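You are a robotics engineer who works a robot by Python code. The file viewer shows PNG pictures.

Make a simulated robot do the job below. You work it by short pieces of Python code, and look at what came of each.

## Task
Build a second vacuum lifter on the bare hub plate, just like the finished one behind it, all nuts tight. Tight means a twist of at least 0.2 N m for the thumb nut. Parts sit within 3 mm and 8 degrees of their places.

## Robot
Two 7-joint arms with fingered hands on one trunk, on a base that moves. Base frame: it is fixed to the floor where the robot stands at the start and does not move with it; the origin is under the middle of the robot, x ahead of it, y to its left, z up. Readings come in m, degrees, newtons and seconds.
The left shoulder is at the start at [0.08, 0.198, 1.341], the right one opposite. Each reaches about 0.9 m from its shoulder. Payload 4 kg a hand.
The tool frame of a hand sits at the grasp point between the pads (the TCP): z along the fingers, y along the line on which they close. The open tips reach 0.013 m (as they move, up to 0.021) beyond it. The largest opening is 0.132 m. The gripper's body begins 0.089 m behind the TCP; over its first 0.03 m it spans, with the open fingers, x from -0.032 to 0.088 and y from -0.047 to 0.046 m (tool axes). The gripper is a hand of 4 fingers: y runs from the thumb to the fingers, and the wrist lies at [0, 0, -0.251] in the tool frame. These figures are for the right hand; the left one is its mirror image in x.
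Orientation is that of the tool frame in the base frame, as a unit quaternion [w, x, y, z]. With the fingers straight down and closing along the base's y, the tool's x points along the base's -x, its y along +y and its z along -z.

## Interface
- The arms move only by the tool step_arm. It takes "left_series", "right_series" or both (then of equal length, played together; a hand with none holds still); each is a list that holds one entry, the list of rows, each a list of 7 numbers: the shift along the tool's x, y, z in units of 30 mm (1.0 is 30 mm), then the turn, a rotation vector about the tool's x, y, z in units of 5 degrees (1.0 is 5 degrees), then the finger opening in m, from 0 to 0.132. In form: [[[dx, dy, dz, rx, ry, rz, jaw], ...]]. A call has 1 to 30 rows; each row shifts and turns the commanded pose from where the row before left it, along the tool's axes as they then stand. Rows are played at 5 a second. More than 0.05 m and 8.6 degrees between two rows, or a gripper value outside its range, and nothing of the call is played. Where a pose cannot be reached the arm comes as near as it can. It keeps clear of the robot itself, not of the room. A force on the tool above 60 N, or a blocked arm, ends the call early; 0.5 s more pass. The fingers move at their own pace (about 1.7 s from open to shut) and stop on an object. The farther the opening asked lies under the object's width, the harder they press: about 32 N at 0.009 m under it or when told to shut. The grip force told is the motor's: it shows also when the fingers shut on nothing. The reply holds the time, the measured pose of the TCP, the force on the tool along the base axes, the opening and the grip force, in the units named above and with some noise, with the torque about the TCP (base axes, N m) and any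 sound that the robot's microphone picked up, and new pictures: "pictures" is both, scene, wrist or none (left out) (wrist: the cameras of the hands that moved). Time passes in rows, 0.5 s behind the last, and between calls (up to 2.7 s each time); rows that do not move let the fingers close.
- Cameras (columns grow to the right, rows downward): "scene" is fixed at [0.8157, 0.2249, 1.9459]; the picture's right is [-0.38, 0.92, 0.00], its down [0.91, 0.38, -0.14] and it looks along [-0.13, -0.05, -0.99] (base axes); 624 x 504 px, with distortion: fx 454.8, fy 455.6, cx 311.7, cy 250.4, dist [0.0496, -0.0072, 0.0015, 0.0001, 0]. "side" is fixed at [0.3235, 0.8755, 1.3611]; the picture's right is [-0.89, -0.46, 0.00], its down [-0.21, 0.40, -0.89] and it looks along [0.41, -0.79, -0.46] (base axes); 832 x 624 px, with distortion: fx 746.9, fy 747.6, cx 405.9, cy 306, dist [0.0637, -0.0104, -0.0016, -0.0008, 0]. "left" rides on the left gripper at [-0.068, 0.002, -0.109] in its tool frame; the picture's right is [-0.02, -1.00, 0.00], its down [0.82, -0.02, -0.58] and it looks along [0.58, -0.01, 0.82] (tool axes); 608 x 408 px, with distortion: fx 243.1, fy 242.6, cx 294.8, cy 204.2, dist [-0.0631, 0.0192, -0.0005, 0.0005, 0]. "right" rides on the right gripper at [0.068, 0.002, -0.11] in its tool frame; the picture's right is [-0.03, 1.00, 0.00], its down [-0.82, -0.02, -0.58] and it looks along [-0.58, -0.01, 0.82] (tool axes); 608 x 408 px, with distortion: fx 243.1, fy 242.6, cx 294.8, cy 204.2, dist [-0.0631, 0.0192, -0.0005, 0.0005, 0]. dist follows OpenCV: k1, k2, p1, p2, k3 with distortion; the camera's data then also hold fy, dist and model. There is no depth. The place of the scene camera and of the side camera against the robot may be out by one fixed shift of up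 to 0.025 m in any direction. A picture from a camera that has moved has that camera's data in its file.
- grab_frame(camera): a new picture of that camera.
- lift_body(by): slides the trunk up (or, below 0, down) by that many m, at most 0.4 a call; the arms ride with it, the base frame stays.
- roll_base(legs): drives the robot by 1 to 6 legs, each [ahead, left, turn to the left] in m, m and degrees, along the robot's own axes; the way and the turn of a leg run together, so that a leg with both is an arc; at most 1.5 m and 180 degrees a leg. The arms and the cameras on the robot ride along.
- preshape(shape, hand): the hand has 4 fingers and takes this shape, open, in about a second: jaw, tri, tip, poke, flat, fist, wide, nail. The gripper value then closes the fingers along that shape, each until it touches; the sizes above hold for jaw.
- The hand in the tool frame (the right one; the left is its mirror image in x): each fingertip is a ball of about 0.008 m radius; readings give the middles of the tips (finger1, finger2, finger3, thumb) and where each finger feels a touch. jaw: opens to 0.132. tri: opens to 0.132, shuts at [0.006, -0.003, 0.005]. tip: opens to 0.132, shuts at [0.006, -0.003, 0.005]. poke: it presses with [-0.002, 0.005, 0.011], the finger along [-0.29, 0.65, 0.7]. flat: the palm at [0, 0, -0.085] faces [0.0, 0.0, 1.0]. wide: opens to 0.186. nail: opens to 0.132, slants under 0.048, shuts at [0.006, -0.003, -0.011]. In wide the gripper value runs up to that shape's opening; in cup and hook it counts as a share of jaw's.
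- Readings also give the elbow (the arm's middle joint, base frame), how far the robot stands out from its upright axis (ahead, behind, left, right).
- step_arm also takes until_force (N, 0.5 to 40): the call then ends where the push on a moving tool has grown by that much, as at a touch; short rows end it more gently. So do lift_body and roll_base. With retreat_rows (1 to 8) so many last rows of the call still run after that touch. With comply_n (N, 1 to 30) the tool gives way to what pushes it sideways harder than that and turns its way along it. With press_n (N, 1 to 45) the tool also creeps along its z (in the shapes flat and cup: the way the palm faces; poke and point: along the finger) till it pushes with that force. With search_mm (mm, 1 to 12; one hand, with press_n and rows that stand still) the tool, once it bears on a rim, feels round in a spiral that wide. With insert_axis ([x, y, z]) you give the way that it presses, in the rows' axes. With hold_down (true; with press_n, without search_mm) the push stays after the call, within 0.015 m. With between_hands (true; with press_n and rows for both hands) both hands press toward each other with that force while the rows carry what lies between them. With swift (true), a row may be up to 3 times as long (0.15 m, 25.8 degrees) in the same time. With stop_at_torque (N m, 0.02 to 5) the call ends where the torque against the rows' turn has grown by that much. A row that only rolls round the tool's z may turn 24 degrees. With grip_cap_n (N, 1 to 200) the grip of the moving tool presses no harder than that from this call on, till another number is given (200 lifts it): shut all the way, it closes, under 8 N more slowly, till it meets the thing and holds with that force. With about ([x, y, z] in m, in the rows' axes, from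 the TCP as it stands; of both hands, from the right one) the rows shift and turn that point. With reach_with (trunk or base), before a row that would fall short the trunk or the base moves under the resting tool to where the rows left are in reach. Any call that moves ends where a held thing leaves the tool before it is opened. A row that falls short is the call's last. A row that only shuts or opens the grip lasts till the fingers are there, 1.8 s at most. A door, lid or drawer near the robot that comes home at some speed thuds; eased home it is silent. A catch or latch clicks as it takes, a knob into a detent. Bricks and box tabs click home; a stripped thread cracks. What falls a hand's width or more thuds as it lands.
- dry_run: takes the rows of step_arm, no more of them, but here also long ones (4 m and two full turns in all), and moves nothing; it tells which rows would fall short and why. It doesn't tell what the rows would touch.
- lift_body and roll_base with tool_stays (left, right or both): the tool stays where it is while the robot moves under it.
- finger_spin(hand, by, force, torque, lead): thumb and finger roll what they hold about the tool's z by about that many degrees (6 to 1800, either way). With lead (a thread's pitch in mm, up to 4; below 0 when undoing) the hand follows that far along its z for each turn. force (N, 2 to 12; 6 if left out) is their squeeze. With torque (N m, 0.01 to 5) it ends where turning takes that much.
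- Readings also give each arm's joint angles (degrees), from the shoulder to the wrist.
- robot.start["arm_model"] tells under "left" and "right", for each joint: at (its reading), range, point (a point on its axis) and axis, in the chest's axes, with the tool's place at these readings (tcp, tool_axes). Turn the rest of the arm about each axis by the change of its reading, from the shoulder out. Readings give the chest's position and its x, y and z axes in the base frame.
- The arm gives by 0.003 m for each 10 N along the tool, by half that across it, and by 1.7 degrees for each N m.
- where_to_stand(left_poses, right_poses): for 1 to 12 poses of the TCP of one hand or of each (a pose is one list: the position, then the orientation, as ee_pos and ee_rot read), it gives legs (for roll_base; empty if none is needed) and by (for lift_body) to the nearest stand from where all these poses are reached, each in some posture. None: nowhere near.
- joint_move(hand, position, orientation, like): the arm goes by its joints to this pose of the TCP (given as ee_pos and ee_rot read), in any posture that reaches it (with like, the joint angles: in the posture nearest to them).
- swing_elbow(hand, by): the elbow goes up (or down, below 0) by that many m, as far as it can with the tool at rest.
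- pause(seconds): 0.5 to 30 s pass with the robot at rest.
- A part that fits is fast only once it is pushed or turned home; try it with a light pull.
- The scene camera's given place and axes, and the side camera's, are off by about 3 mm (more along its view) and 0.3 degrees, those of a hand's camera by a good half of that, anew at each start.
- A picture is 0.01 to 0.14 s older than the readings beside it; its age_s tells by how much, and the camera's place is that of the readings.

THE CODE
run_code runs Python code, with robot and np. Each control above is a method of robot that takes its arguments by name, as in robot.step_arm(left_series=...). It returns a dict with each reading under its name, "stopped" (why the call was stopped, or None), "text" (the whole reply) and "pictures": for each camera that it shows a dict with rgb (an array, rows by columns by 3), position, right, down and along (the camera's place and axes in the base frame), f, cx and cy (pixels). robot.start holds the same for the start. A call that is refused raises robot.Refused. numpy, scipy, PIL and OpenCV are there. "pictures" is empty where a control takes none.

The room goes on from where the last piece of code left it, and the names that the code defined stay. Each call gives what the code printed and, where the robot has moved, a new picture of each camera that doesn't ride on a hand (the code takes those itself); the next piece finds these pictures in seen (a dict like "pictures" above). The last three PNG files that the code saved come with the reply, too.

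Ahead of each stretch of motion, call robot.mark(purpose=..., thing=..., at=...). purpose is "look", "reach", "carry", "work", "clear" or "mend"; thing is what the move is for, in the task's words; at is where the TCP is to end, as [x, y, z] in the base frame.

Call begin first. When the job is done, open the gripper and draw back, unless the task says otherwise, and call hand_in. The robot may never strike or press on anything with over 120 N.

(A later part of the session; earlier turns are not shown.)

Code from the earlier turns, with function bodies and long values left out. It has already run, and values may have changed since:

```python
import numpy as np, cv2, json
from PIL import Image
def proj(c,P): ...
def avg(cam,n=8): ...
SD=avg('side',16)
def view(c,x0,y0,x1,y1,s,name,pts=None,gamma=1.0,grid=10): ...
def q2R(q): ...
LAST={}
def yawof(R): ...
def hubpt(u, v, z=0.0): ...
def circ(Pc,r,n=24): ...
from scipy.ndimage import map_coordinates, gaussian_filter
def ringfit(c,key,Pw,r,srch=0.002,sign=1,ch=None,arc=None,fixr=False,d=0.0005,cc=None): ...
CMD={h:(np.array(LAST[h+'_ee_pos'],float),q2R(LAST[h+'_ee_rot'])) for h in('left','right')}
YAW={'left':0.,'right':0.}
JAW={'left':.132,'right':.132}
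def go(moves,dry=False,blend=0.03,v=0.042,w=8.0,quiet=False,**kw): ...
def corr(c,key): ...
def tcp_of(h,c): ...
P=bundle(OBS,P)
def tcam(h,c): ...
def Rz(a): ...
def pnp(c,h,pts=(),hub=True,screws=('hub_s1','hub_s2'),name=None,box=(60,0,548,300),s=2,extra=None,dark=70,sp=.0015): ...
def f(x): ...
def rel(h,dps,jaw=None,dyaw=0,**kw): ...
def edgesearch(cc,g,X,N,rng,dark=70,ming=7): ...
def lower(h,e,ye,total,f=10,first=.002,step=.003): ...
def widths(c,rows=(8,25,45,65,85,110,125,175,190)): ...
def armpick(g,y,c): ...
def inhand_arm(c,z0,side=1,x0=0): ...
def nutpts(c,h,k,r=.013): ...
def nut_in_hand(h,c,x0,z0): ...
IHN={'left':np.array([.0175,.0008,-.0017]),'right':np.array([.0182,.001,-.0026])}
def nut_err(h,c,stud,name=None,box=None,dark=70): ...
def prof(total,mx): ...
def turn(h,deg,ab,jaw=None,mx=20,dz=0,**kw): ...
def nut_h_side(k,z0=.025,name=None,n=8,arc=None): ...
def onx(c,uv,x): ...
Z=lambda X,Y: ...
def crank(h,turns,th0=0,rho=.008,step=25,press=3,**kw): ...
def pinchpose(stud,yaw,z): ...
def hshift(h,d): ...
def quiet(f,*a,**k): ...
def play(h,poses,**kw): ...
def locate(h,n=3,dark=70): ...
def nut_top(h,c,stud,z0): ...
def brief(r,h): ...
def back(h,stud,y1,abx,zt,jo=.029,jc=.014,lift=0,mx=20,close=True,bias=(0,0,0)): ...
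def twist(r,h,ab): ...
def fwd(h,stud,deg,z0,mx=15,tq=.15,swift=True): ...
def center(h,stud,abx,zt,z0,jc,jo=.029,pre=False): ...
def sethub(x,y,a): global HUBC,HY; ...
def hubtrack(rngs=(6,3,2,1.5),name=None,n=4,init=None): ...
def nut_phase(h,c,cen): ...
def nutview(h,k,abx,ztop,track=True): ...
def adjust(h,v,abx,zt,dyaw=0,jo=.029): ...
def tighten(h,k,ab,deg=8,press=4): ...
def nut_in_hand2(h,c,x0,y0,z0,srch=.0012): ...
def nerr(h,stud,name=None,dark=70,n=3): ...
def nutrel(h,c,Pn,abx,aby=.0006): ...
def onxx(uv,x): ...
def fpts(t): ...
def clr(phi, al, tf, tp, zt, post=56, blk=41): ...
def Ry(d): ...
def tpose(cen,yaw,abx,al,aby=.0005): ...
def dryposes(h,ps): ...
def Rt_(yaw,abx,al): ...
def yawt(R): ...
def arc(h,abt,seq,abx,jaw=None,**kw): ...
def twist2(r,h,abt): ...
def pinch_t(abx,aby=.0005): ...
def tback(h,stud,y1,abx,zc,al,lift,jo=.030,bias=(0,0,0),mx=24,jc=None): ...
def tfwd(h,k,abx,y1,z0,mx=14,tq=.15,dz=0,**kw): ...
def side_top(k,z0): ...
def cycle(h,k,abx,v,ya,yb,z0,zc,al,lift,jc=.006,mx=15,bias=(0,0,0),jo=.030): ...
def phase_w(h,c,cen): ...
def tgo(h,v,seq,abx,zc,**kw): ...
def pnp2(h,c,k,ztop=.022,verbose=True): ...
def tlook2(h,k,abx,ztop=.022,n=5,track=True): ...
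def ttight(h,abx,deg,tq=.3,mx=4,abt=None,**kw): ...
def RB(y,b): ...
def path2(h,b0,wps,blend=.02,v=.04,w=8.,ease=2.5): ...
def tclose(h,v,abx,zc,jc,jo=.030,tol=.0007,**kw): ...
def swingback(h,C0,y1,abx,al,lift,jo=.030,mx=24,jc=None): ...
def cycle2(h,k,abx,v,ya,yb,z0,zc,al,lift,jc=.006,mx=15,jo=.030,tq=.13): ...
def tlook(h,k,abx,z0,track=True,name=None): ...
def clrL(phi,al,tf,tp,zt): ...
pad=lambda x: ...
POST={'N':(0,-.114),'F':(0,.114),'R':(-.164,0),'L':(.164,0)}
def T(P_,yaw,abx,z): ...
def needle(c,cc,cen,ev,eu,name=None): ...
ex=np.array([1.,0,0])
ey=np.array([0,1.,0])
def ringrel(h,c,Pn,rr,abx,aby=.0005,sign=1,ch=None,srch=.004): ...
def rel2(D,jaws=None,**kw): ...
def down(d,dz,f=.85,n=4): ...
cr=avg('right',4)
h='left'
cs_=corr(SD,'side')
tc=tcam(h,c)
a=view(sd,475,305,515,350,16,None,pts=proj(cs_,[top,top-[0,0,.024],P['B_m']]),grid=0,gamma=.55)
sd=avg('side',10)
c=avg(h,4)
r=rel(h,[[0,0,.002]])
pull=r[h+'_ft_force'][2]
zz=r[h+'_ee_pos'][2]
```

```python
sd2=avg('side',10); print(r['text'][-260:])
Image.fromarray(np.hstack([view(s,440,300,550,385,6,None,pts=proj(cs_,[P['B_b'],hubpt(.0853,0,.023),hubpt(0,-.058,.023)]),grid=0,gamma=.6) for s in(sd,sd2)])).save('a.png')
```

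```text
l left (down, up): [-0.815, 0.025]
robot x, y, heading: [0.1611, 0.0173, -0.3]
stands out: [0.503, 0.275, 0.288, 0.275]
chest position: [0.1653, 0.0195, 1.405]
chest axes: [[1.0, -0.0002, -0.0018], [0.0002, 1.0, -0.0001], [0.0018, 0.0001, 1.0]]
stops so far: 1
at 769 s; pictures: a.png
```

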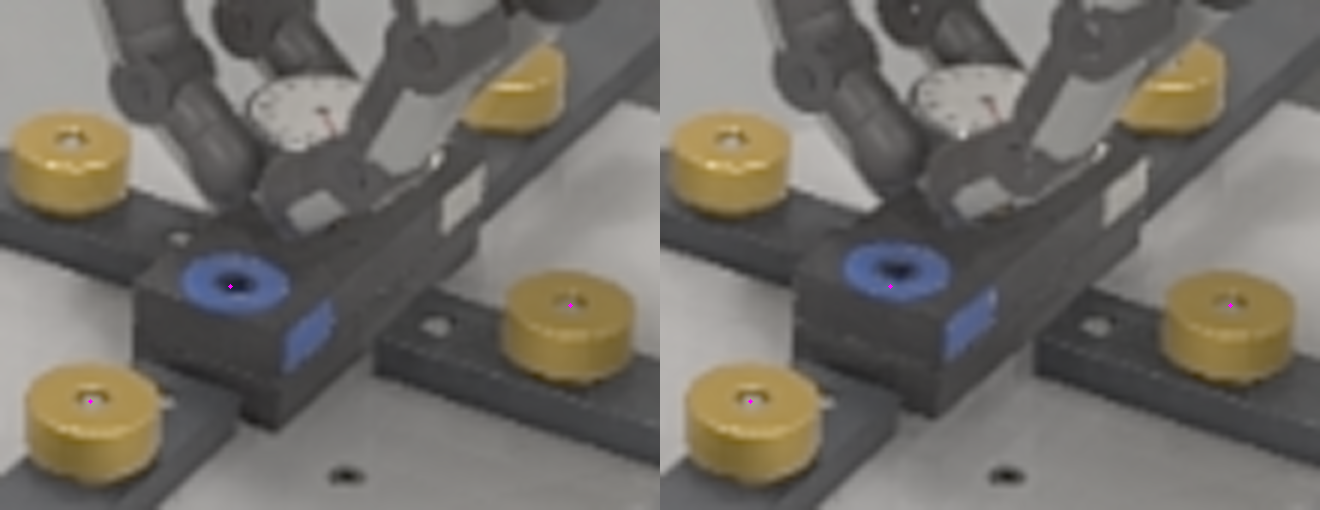

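```python
robot.mark(purpose='work',thing='block with the gauge',at=[.5935,.1187,.9173])
r=rel(h,[[0,0,-.002],[0,0,-.002]]+[[0,0,0]]*6,press_n=22,grip_cap_n=24); print(r.get(h+'_mean force'),r[h+'_fingertips'])
sd2=avg('side',10)
Image.fromarray(np.hstack([view(s,440,300,550,385,6,None,pts=proj(cs_,[P['B_b'],hubpt(.0853,0,.023),hubpt(0,-.058,.023)]),grid=0,gamma=.6) for s in(sd,sd2)])).save('a.png')
```

```text
t 771.0 stopped None
  left [0.597  0.1188 0.9146] yaw -104.22 tilt [0.43 0.19] F [0.7, 5.4, 23.1] T [-0.08, 0.11, -0.04] op 0.0067 gf 24.3 q [-15.8, -28.3, 69.4, 57.9, 41.9, -122.4, 43.8]
  >> left_mean force: [0.52, 4.87, 20.49] | left_touch: [[-0.0156, 0.0039, 0.0011], [0.0155, 0.0013, 0.0012], [0.0145, -0.0059, 0.0028], -] | right_mean force: [0.08, -0.23, -0.07] | right_touch: [[0.0178, 0.0116, 0.0053], -, -, [0.0194, -0.0066, 0.0052]] | left joints allow a turn about the tool's z of: [230.0, -130.0] | stops so far: 1
[0.52, 4.87, 20.49] [[-0.018, 0.0075, 0.0027], [0.0183, 0.0038, 0.0017], [0.0182, -0.0077, 0.0027], [-0.021, -0.0017, 0.0006]]
at 771 s; pictures: scene, side, a.png
```

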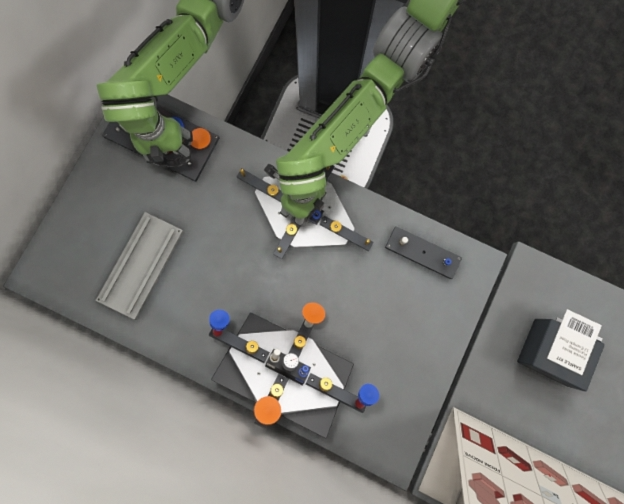

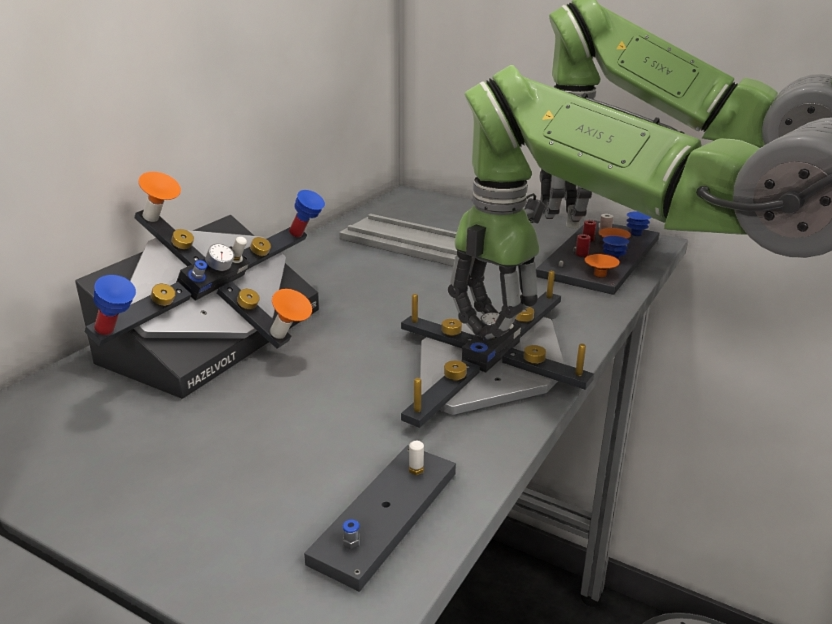

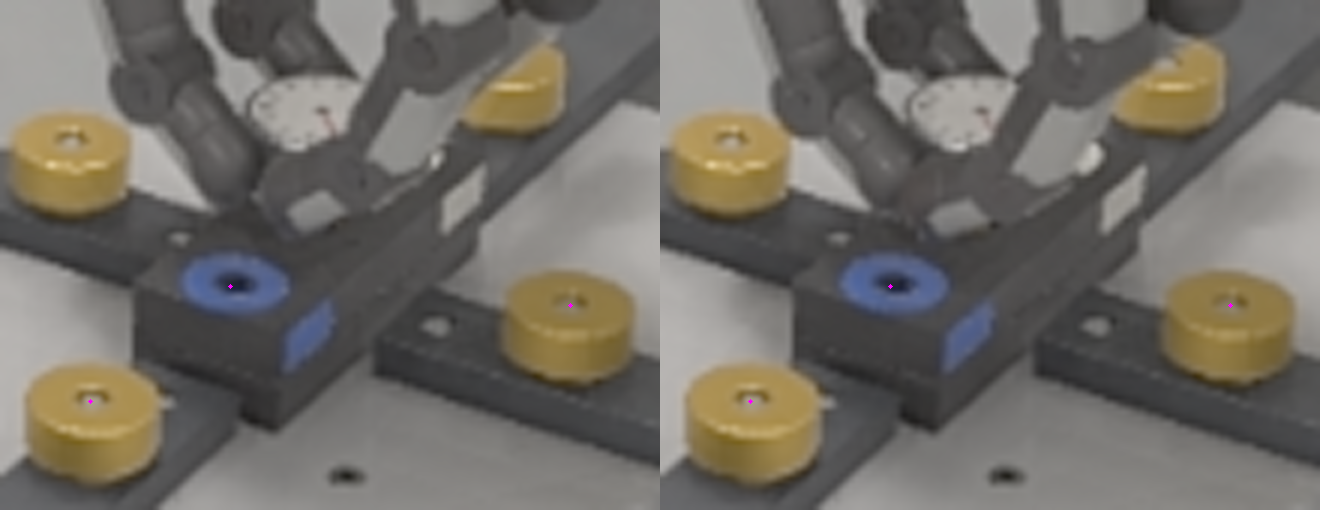

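```python
robot.mark(purpose='clear',thing='gauge',at=[.593,.118,.965])
r=rel(h,[[-.001,0,.004],[-.001,0,.004],[0,0,.002],[0,0,0]],jaw=[0,0,.034,.034])
CMD[h]=(np.array(r[h+'_ee_pos']),q2R(r[h+'_ee_rot'])); YAW[h]=yawof(CMD[h][1]); print(CMD[h][0])
CMD['right']=(np.array(r['right_ee_pos']),CMD['right'][1])
c=avg(h,4); quiet(pnp,c,h); print(needle(c,corr(c,h),P['B_m']+[0,0,.0245],ex,ey))
cr=avg('right',5); tc=tcam('right',cr)
for z_ in (.002,.003,.004):
    a,ra,qa=ringfit(cr,'right',np.array([-.0195,.002,z_]),.0042,.002,cc=tc); b,rb,qb=ringfit(cr,'right',np.array([-.0195,.002,z_]),.01,.002,sign=-1,cc=tc); print(np.round(a*1000,2),round(ra*1000,2),np.round(b*1000,2),round(rb*1000,2))
A_=view(cr,255,100,345,190,8,None,pts=proj(tc,np.vstack([circ(np.r_[a[:2],.003]+[.0005,0,0],.01),circ(np.r_[a[:2],-.027]+[.0005,0,0],.01)])),grid=0,gamma=.8)
Image.fromarray(np.hstack([A_,view(c,200,70,380,250,4,None,grid=0,gamma=.7)])).save('a.png')
```

```text
t 773.0 stopped None
  left [0.5902 0.1193 0.9156] yaw -104.22 tilt [-0.19  0.43] F [-0.6, -0.3, 1.0] T [-0.03, 0.02, 0.03] op 0.0348 gf 0.1 q [-16.0, -29.6, 70.2, 58.3, 42.2, -122.9, 44.3]
  >> right_touch: [[0.0179, 0.0118, 0.0045], -, -, [0.0193, -0.0067, 0.0054]] | left joints allow a turn about the tool's z of: [230.0, -130.0] | stops so far: 1
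[0.5902 0.1193 0.9156]
(np.float64(126.72702348553891), array([0.5929, 0.1177, 0.9223]))
[-18.57   2.41   2.  ] 4.29 [-20.     2.47   2.  ] 10.02
[-19.02   2.4    3.  ] 4.25 [-20.46   2.43   3.  ] 9.92
[-19.48   2.4    4.  ] 4.21 [-20.85   2.48   4.  ] 9.82
at 773 s; pictures: scene, side, a.png
```

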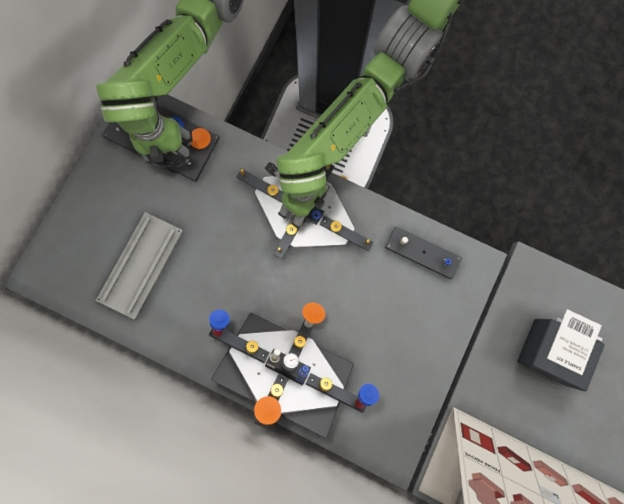

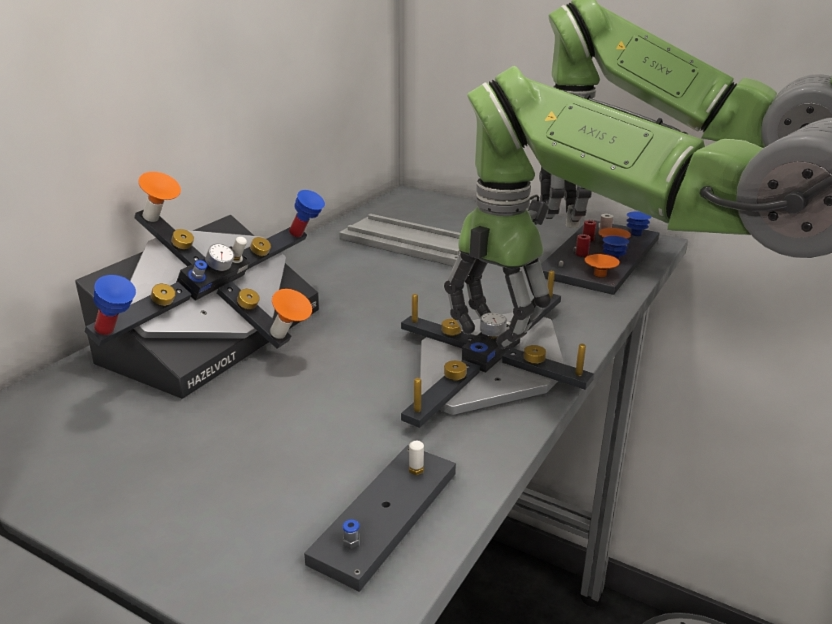

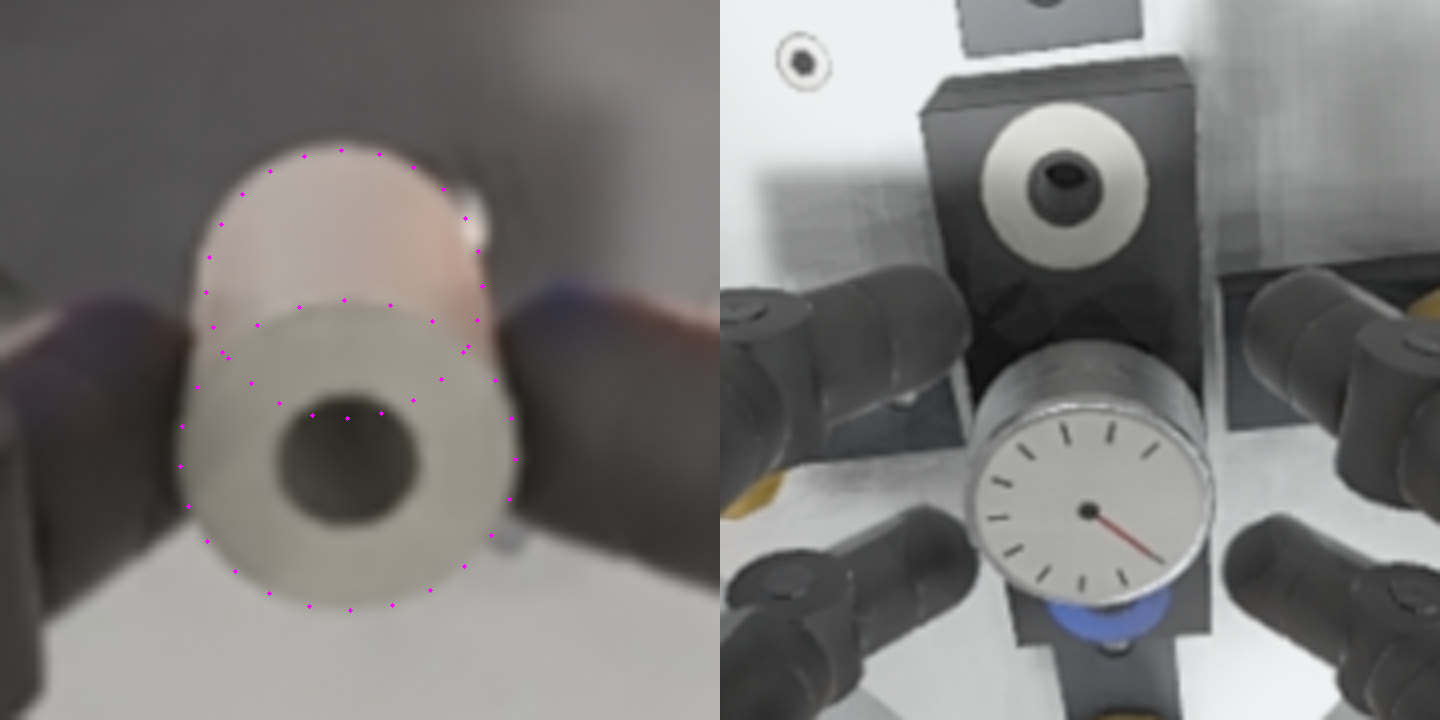

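```python
IHN['right']=np.array([-.0195,.0021,-.027])
hubtrack((2,1.5)); pp={k:hubpt(*POST[k]) for k in POST}
tF=pp['F']-Rz(30)@IHN['right']; ts=T(P['sil']+[-.001,0,0],-91,-.0183,.927)[0]
M={'left':[(CMD['left'][0]+[.002,0,.05],YAW['left']+1,.034),(np.r_[ts[:2],.962],-91,.028),(ts,-91,.026)],
   'right':[(CMD['right'][0]+[.015,.04,.01],30,0),(np.r_[tF[:2]-[.008,.02],.972],30,0),(np.r_[tF[:2],.9235+.007+.027],30,0)]}
go(M,dry=True)
robot.mark(purpose='carry',thing='white spacer for the far arm (right hand; the left reaches for the silencer)',at=[float(tF[0]),float(tF[1]),.911])
r=go(M)
cr=avg('right',5); cl=avg('left',5)
E=pnp(cr,'right',name='a.png',box=(0,0,608,408),s=1.7,extra=np.vstack([circ(pp['F']+[0,0,.01],.0035,10),circ(pp['F']+[0,0,.048],.0035,10)]))
view(cl,100,0,520,330,2.4,'b.png',pts=proj(corr(cl,'left'),[P['sil'],P['fit']]),grid=50,gamma=.8)
```

```text
hub [ 0.5934  0.1176 -7.7092] moved [ 0.02 -0.13  0.08] edges [129, 79] med 0.08
11 rows: every row is in reach
left fingertips at the last pose, as now bent (base frame): [[0.599, 0.321, 0.92], [0.6, 0.357, 0.92], [0.549, 0.358, 0.92], [0.549, 0.321, 0.92]]
right fingertips at the last pose, as now bent (base frame): [[0.701, 0.118, 0.954], [0.738, 0.126, 0.955], [0.743, 0.117, 0.955], [0.715, 0.093, 0.954]]
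t 776.3 stopped None
  left [0.5747 0.3403 0.9249] yaw -91.30 tilt [0.16 0.16] F [-0.1, 0.5, -0.9] T [0.03, 0.04, 0.01] op 0.0275 gf 0.0 q [20.3, -32.4, 72.1, 61.9, 44.8, -126.6, 23.3]
  right [0.7253 0.1131 0.9585] yaw 29.80 tilt [0.08 0.14] F [-0.2, 0.1, -0.1] T [0.01, 0.0, 0.01] op 0.0094 gf 12.0 q [-31.1, 35.6, 16.9, 48.4, 136.1, 125.3, 47.3]
  >> right_touch: [[0.0174, 0.0114, 0.0056], -, -, [0.0193, -0.0066, 0.0049]] | left joints allow a turn about the tool's z of: [210.0, -150.0] | right joints allow a turn about the tool's z of: [120.0, -230.0] | stops so far: 1
  err mm [ 1.3 -0.2 -2.1] rows 11
  err mm [1.  2.8 1. ] rows 11
pnp d [0.36 0.62 0.66] [ 0.02 -0.    0.02] infl -0.07 edges 44 med 0.07 pts []
at 776 s; pictures: scene, side, a.png, b.png
```

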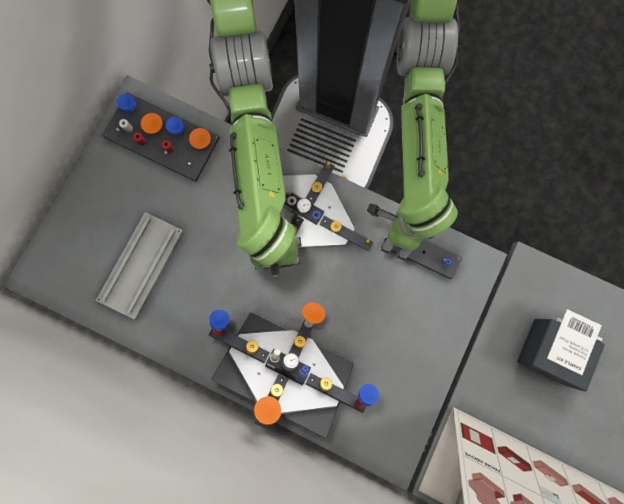

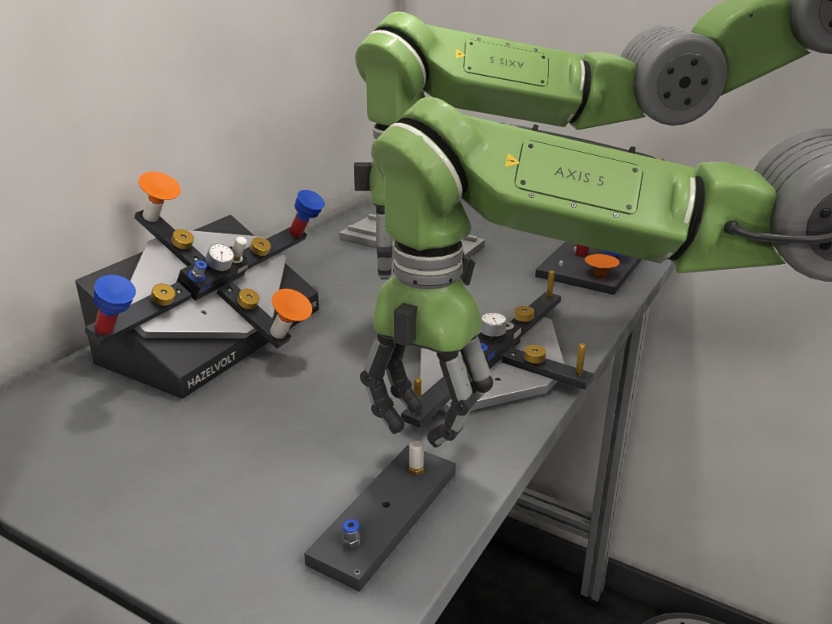

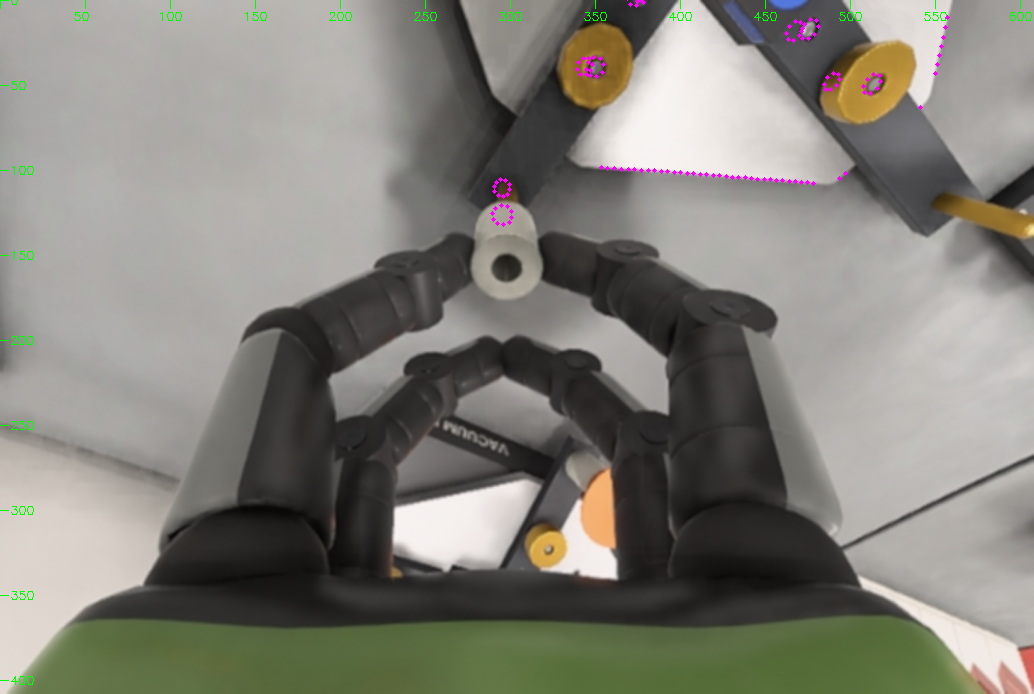

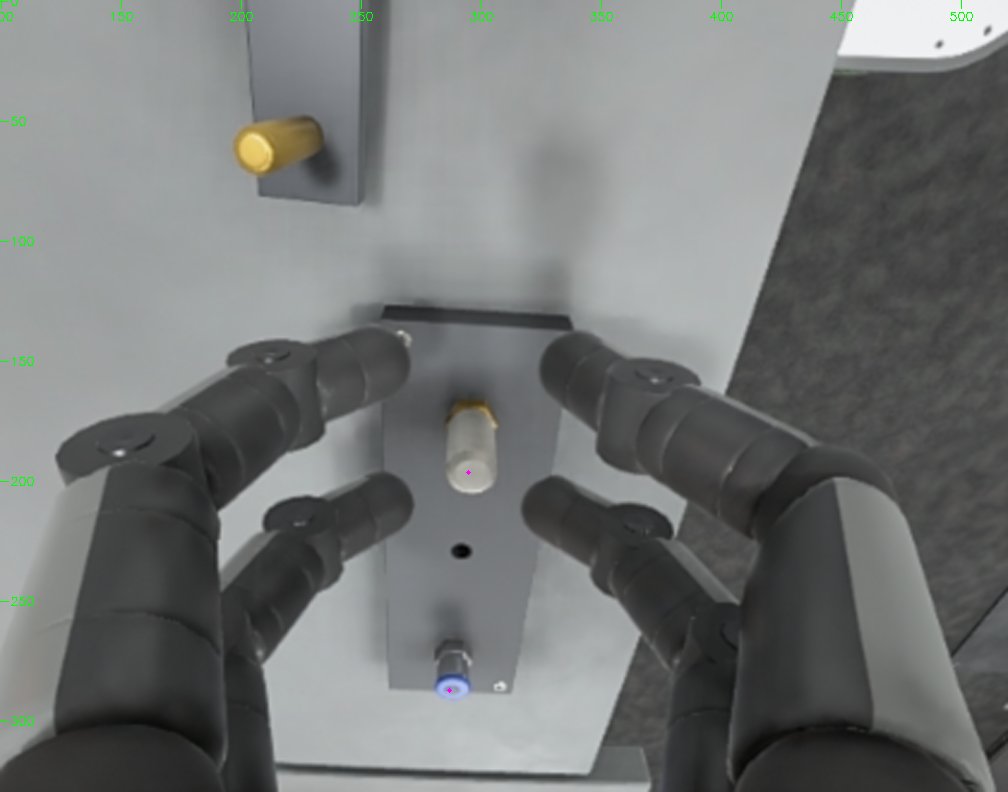

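```python
def postobs(c,cc,P0,zs=np.arange(.014,.045,.003),rad=.0035,mn=18):
    im=c['rgbf']; B=(im[...,0]-im[...,2]); out=[]
    for z in zs:
        X=P0+[0,0,z]; w=X-cc['position']; n=np.cross(w,[0,0,1.]); n/=np.linalg.norm(n)
        s=np.arange(-.009,.00901,.0002); uv=proj(cc,X+s[:,None]*n)
        if uv.min()<1 or uv[:,0].max()>B.shape[1]-2 or uv[:,1].max()>B.shape[0]-2: continue
        b=map_coordinates(B,[uv[:,1],uv[:,0]],order=1); g=map_coordinates(im.sum(2)/3,[uv[:,1],uv[:,0]],order=1); b=b/(g+25)*100; bg=min(b[:6].mean(),b[-6:].mean()); b=b-bg
        if b.max()<mn or abs(b[:6].mean()-b[-6:].mean())>8: continue
        k=np.clip(b/(.75*b.max()),0,1); k[k<.15]=0; wd=k.sum()*.0002
        if abs(wd-2*rad)<.0022: out.append((n[:2],n[:2]@X[:2]+(k*s).sum()/k.sum(),wd))
    return out
def postfit(k,views):
    P0=hubpt(*POST[k]); A=[np.eye(2)[0]/.0015,np.eye(2)[1]/.0015]; b=[P0[0]/.0015,P0[1]/.0015]; txt=''
    for nm,c_,cc,sg in views:
        o=postobs(c_,cc,P0)
        if len(o)>=2:
            n=o[0][0]; m=np.median([x[1] for x in o]); A.append(n/sg); b.append(m/sg); txt+=' %s: n(%.2f,%.2f) %.2f w%.1f (%d);'%(nm,n[0],n[1],(m-n@P0[:2])*1000,np.median([x[2] for x in o])*1000,len(o))
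    x=np.linalg.lstsq(np.array(A),np.array(b),rcond=None)[0]; print(k,np.round((x-P0[:2])*1000,2),txt); return np.r_[x,P0[2]]
sd3=avg('side',8); sc3=avg('scene',8)
V=[('side0',sd2,corr(SD,'side'),.0007),('side',sd3,corr(SD,'side'),.0007),('left',c,corr(c,'left'),.0005),('right',cr,corr(cr,'right'),.0005),('leftnow',cl,corr(cl,'left'),.0015)]
for k in POST: postfit(k,V)
cc=corr(cr,'right')
view(cr,265,85,330,150,12,'a.png',pts=proj(cc,np.vstack([circ(pp['F']+[0,0,.01],.0035,16),circ(pp['F']+[0,0,.048],.0035,16)])),grid=0,gamma=.6)
e,_=nerr('right',pp['F']+[0,0,.048])
```

```text
N [-0.09 -1.39]  side0: n(-0.98,-0.21) 0.25 w8.0 (11); side: n(-0.98,-0.21) 0.21 w8.3 (11); left: n(0.65,0.76) -1.36 w8.4 (11);
F [-0.36  2.1 ]  side0: n(-0.89,-0.45) -0.77 w7.9 (11); left: n(0.37,-0.93) -2.09 w7.7 (7); right: n(0.49,-0.87) -2.25 w8.6 (6);
R [0.71 0.2 ]  side0: n(-0.96,-0.26) -0.81 w8.3 (8); side: n(-0.96,-0.26) -0.83 w8.2 (8);
L [-2.16  1.02]  side0: n(-0.90,-0.45) 1.46 w8.2 (11); side: n(-0.90,-0.45) 1.44 w7.5 (8); left: n(0.99,-0.17) -2.49 w7.5 (11); right: n(0.97,0.24) -1.91 w8.3 (10); leftnow: n(0.18,-0.98) -2.18 w8.7 (11);
tcp [0.7253 0.1118 0.96  ] yaw 29.8 err mm [ 0.93  1.77 10.69]
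at 776 s; pictures: a.png
```

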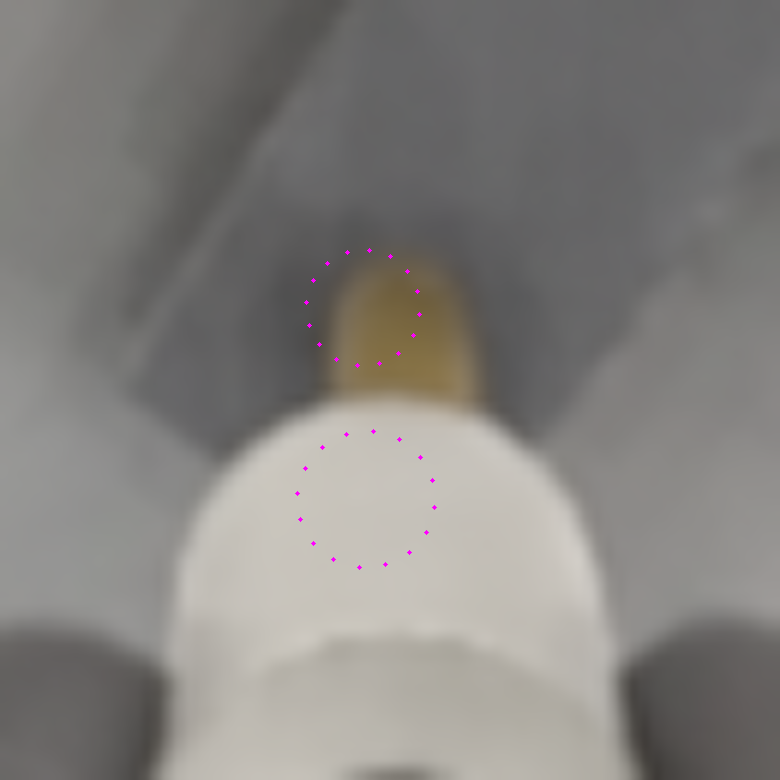

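```python
h='right'; PT={k:hubpt(*POST[k]) for k in POST}
PT['F']=PT['F']+[-.0004,.0021,0]; PT['N']=PT['N']+[.0002,-.0016,0]; PT['R']=PT['R']+[.0012,-.001,0]; PT['L']=PT['L']+[-.0022,.0012,0]
e,c=nerr(h,PT['F']+[0,0,.048])
rel(h,[[-e[0]*.45,-e[1]*.45,-.004],[-e[0]*.35,-e[1]*.35,-.004]],until_force=2.5)
e,c=nerr(h,PT['F']+[0,0,.048]); cc=corr(c,h)
view(c,265,85,330,150,12,'a.png',pts=proj(cc,np.vstack([circ(PT['F']+[0,0,.01],.004,16)])),grid=0,gamma=.6)
if np.hypot(*e[:2])<.0012 and e[2]>.0008:
    r=lower(h,e*.8,0,.010,f=2.5,first=.001,step=.0025)
    e,c=nerr(h,PT['F']+[0,0,.048]); view(c,225,85,370,190,6,'b.png',grid=0,gamma=.7)
```

```text
tcp [0.7253 0.1118 0.96  ] yaw 29.8 err mm [ 1.33 -0.33 10.69]
t 777.2 stopped None
  right [0.7233 0.1128 0.9513] yaw 29.80 tilt [0.08 0.14] F [0.8, 1.0, -0.8] T [-0.01, 0.01, -0.01] op 0.0094 gf 12.3 q [-31.1, 35.7, 15.8, 48.2, 137.1, 123.6, 48.3]
  >> right_touch: [[0.0174, 0.0109, 0.0041], -, -, [0.0188, -0.0083, 0.0051]] | right joints allow a turn about the tool's z of: [120.0, -230.0] | stops so far: 1
tcp [0.7246 0.1113 0.9526] yaw 29.9 err mm [ 0.7  -0.8   3.28]
t 778.7 stopped None
  right [0.7233 0.1124 0.9414] yaw 29.80 tilt [0.08 0.14] F [-0.2, 0.2, 0.5] T [-0.01, 0.03, 0.01] op 0.0095 gf 12.2 q [-31.2, 35.9, 14.6, 47.9, 138.4, 121.5, 49.6]
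  >> right_touch: [[0.018, 0.0108, 0.0035], -, -, [0.0189, -0.0082, 0.0048]] | right joints allow a turn about the tool's z of: [120.0, -230.0] | stops so far: 1
  went down mm 9.9
tcp [0.7238 0.1118 0.9429] yaw 29.9 err mm [-0.22 -0.33 -6.36]
at 779 s; pictures: scene, side, a.png, b.png
```

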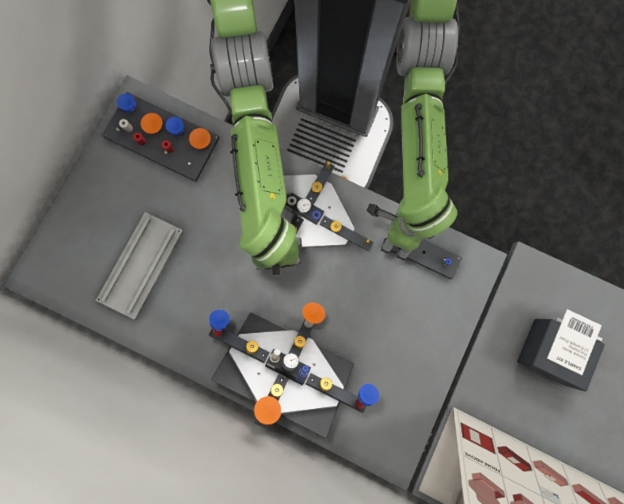

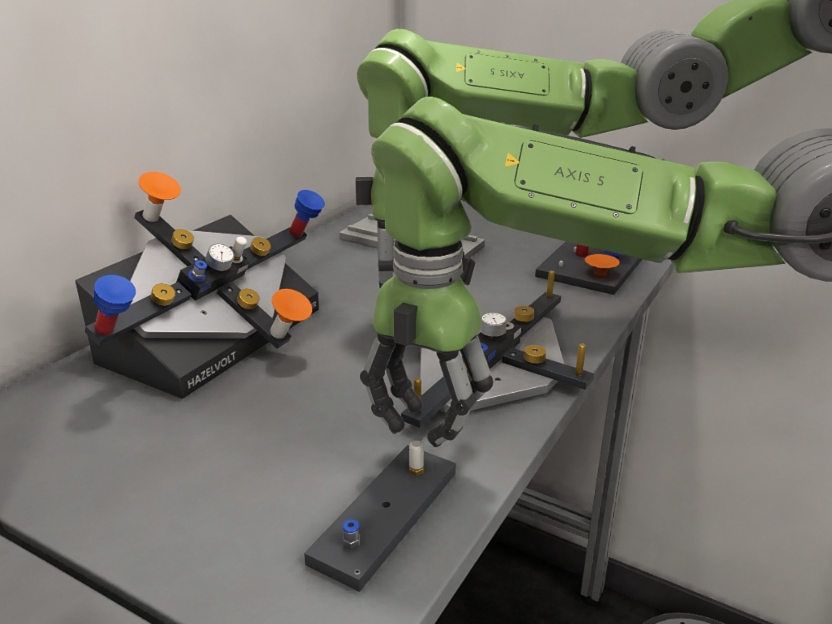

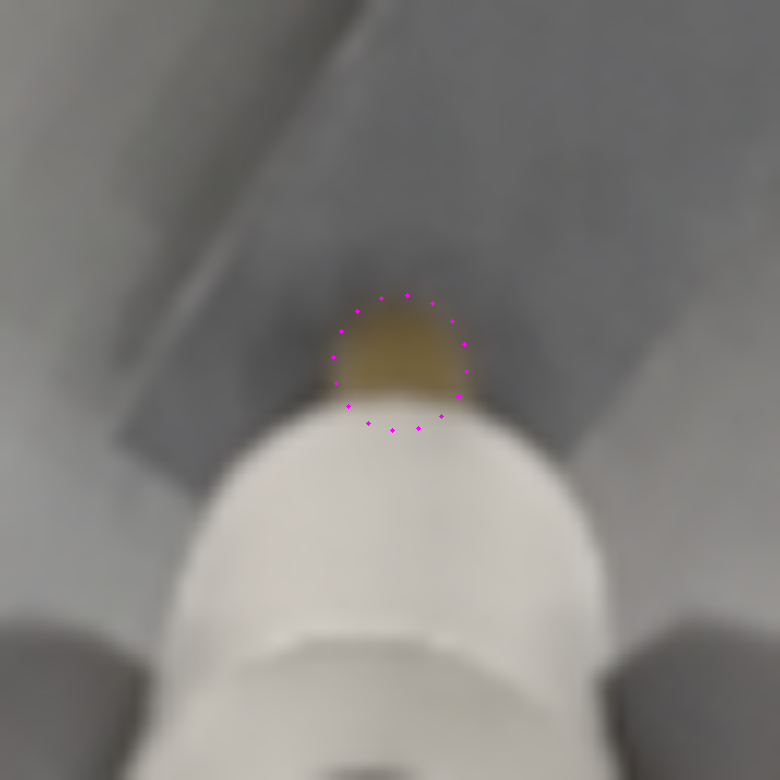

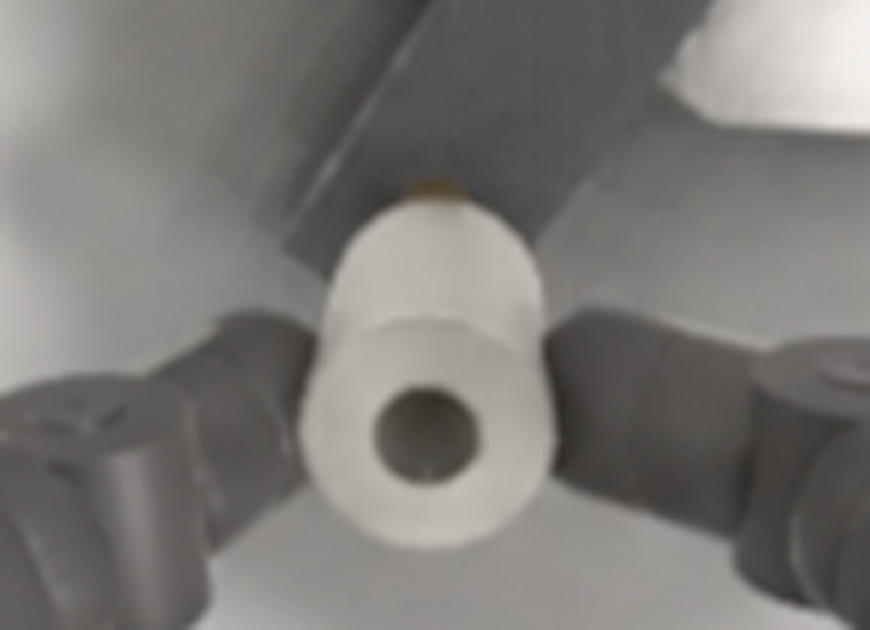

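```python
r=lower(h,e*0,0,.034,f=4,first=.004,step=.005)
e,c=nerr(h,PT['F']+[0,0,.010]); view(c,225,85,370,190,6,'b.png',grid=0,gamma=.7)
```

```text
t 781.1 stopped stopped in row 8 (right hand): the force on the tool changed by as much as was asked; the commanded pose now lies on the row's line, as far along as the tool got
  right [0.725  0.1129 0.909 ] yaw 29.80 tilt [-0.03  0.11] F [-0.9, 0.3, 2.3] T [-0.03, -0.01, 0.0] op 0.0095 gf 12.0 q [-31.2, 38.2, 9.6, 45.1, 142.8, 113.4, 54.1]
  >> right_touch: [[0.0182, 0.0107, 0.0043], -, -, [0.0196, -0.0074, 0.0056]] | right joints allow a turn about the tool's z of: [110.0, -230.0] | stops so far: 1 | stopped in row 8 (right hand): the force on the tool changed by as much as was asked; the commanded pose now lies on the row's line, as far along as the tool got
  went down mm 32.4
tcp [0.7243 0.1123 0.9102] yaw 29.9 err mm [ 0.25  0.15 -1.02]
at 781 s; pictures: scene, side, b.png
```

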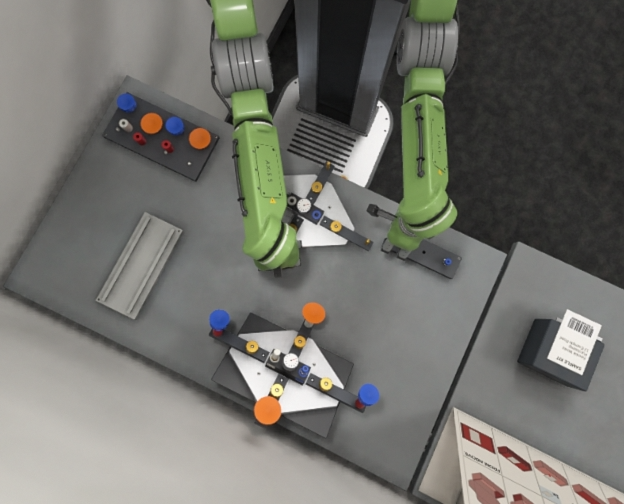

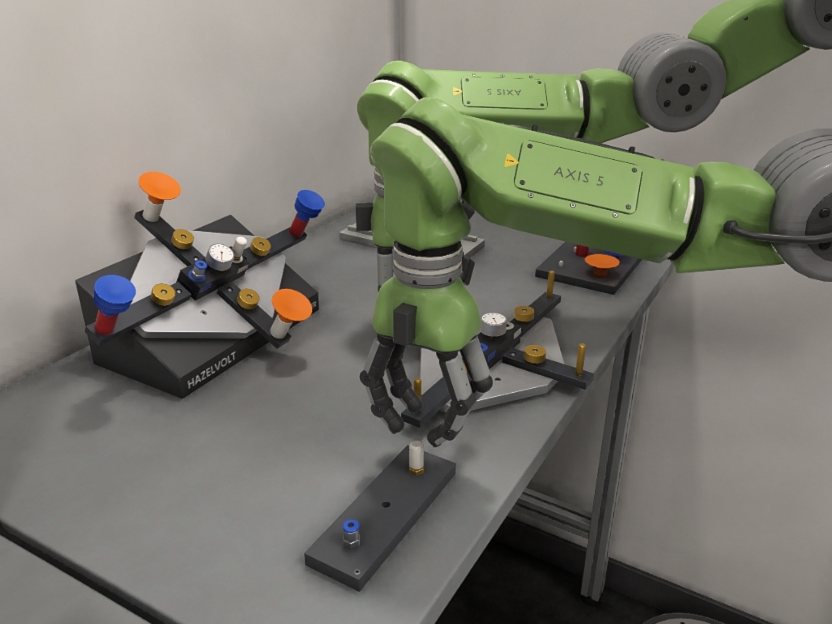

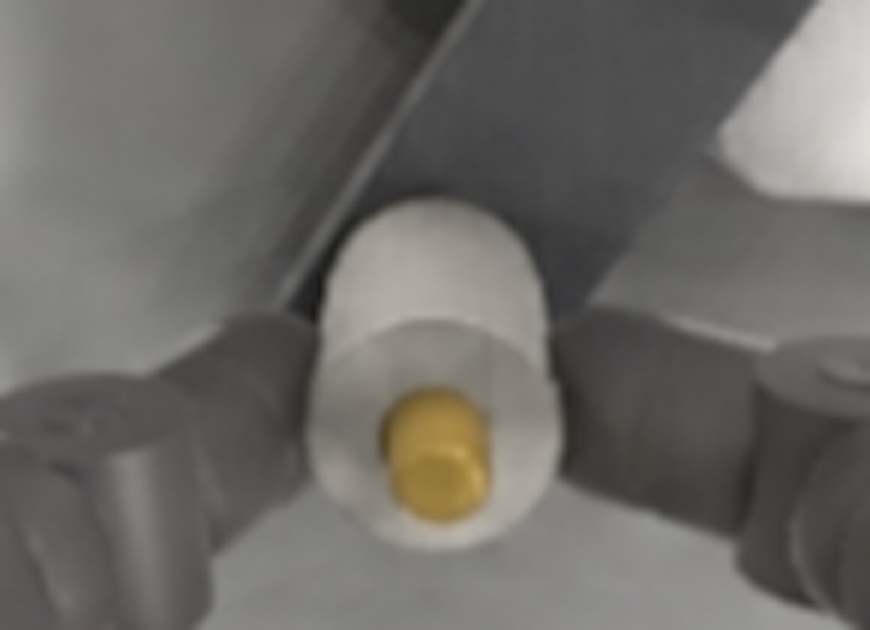

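```python
cl=avg('left',5); P['sil'][2]=.9035
dl=ringrel('left',cl,P['sil'],.0068,-.0183,0,sign=-1,srch=.003)
ringrel('left',cl,np.array([.578,.414,.874]),.0037,-.0183,0,srch=.003)
robot.mark(purpose='reach',thing='silencer',at=[float(ts[0]),float(ts[1]),.894])
r=rel2({'left':down(dl,dl[2]-.0095),'right':[[0,0,0]]*4},{'left':.024,'right':.030})
cl=avg('left',5); dl=ringrel('left',cl,P['sil'],.0068,-.0183,0,sign=-1,srch=.003); ringrel('left',cl,np.array([.578,.414,.874]),.0037,-.0183,0,srch=.003)
view(cl,220,130,370,270,6,'a.png',pts=proj(corr(cl,'left'),np.vstack([circ(tcp_of('left',cl)[0]+Rz(YAW['left'])@np.array([-.0183,0,0])+dl,.0068,12),circ(tcp_of('left',cl)[0]+Rz(YAW['left'])@np.array([-.0183,0,0])+dl-[0,0,.0295],.0075,12)])),grid=0,gamma=.8)
```

```text
left at [0.5738 0.3618 0.9035] from pinch mm [ -1.1    3.77 -22.05] hand [-3.8 -1.2] r 5.75 q 4.0
left at [0.5768 0.4145 0.874 ] from pinch mm [  1.96  56.53 -51.55] hand [-56.6   1. ] r 3.67 q 5.2
t 782.4 stopped None
  left [0.5744 0.3447 0.8942] yaw -91.30 tilt [ 0.16 -0.  ] F [-0.9, 0.2, 0.1] T [0.05, 0.0, -0.02] op 0.024 gf 0.1 q [20.9, -30.0, 66.6, 61.0, 41.1, -120.4, 19.0]
  right [0.725  0.1127 0.9085] yaw 29.80 tilt [0.08 0.14] F [0.6, 0.4, 0.2] T [0.01, -0.04, 0.01] op 0.0307 gf 0.1 q [-31.2, 38.1, 9.6, 45.3, 142.9, 113.3, 54.1]
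  >> left joints allow a turn about the tool's z of: [200.0, -160.0] | right joints allow a turn about the tool's z of: [110.0, -230.0] | stops so far: 1
left at [0.5732 0.3599 0.9035] from pinch mm [-1.04 -1.23  9.15] hand [ 1.2 -1. ] r 7.02 q 4.5
left at [0.5767 0.4143 0.874 ] from pinch mm [  2.51  53.16 -20.35] hand [-53.2   1.6] r 3.75 q 5.3
at 782 s; pictures: scene, side, a.png
```

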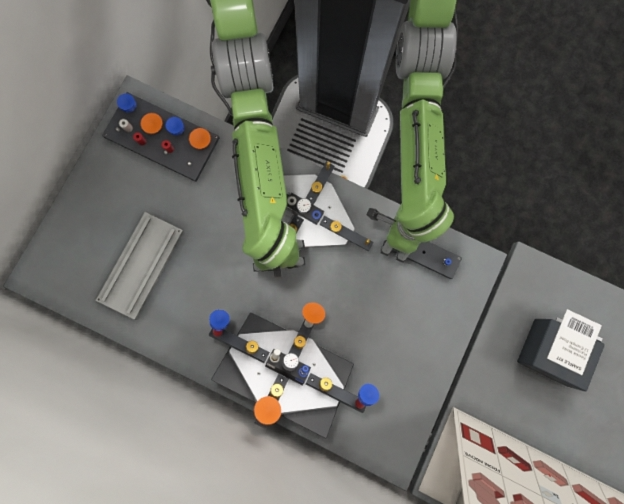

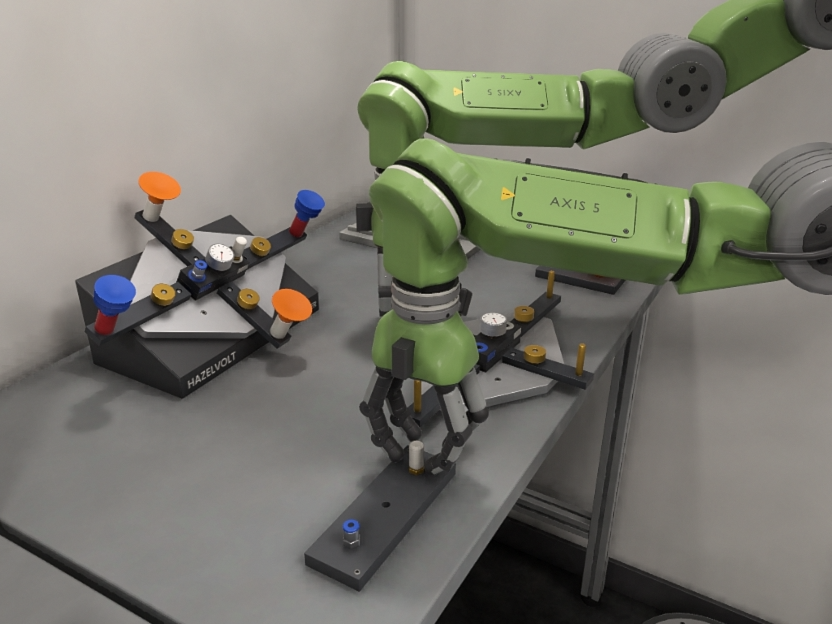

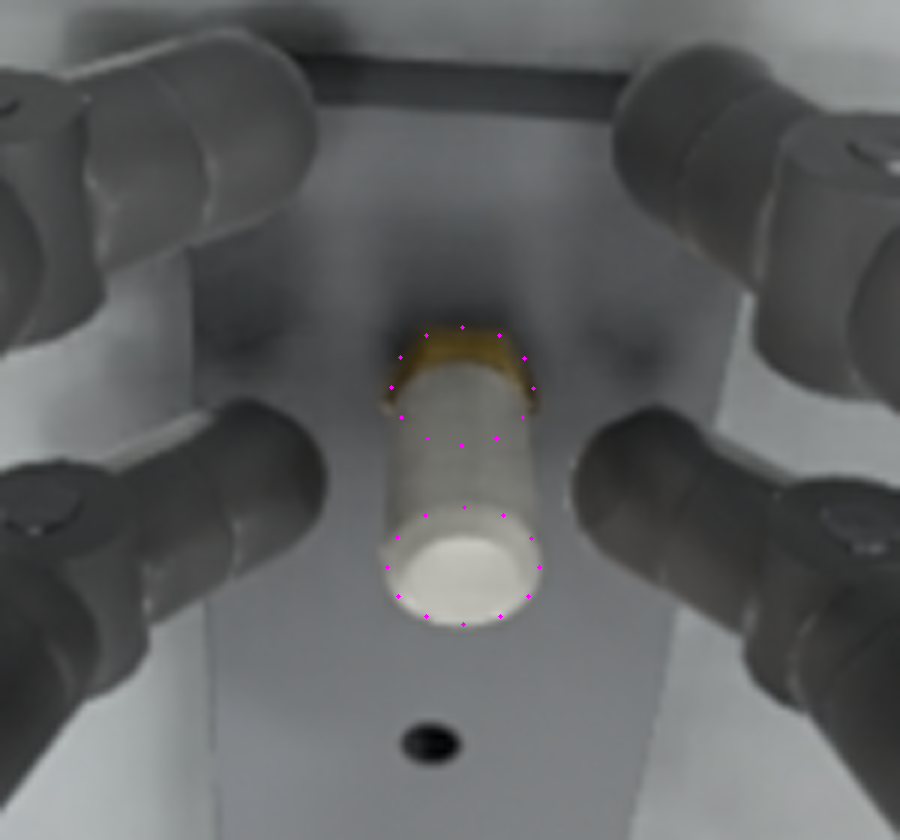

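```python
h='left'; d=Rz(YAW[h])@np.array([.0014,-.0009,0])*.65
r=rel(h,[d,[0,0,0],[0,0,0]],jaw=[.024,.024,0],grip_cap_n=14); print(r[h+'_fingertips'])
cl=avg(h,5); dl=ringrel(h,cl,P['sil'],.007,-.0183,0,sign=-1,srch=.002); ringrel(h,cl,np.array([.578,.414,.874]),.0037,-.0183,0,srch=.003)
C_sil0=cl
view(cl,220,130,370,270,6,'a.png',grid=0,gamma=.8)
```

```text
t 784.4 stopped None
  left [0.5751 0.342  0.8961] yaw -91.30 tilt [0.16 0.16] F [-1.2, 0.3, -0.5] T [0.0, 0.05, 0.01] op 0.003 gf 14.0 q [20.7, -30.2, 66.7, 61.1, 41.1, -120.4, 19.2]
  >> left_mean force: [0.01, -0.11, 0.05] | left_touch: [-, [0.0178, 0.007, 0.0046], [0.0168, -0.0069, 0.0062], -] | right_mean force: [0.01, 0.07, -0.14] | left joints allow a turn about the tool's z of: [200.0, -160.0] | stops so far: 1
[[-0.0175, 0.0052, 0.0034], [0.0176, 0.0118, 0.0048], [0.0179, -0.0119, 0.005], [-0.0184, -0.0054, 0.0046]]
left at [0.5746 0.3593 0.9035] from pinch mm [0.49 0.41 8.98] hand [-0.4  0.5] r 7.12 q 3.9
left at [0.5767 0.4136 0.874 ] from pinch mm [  2.64  54.72 -20.52] hand [-54.8   1.7] r 3.78 q 5.3
at 784 s; pictures: scene, side, a.png
```

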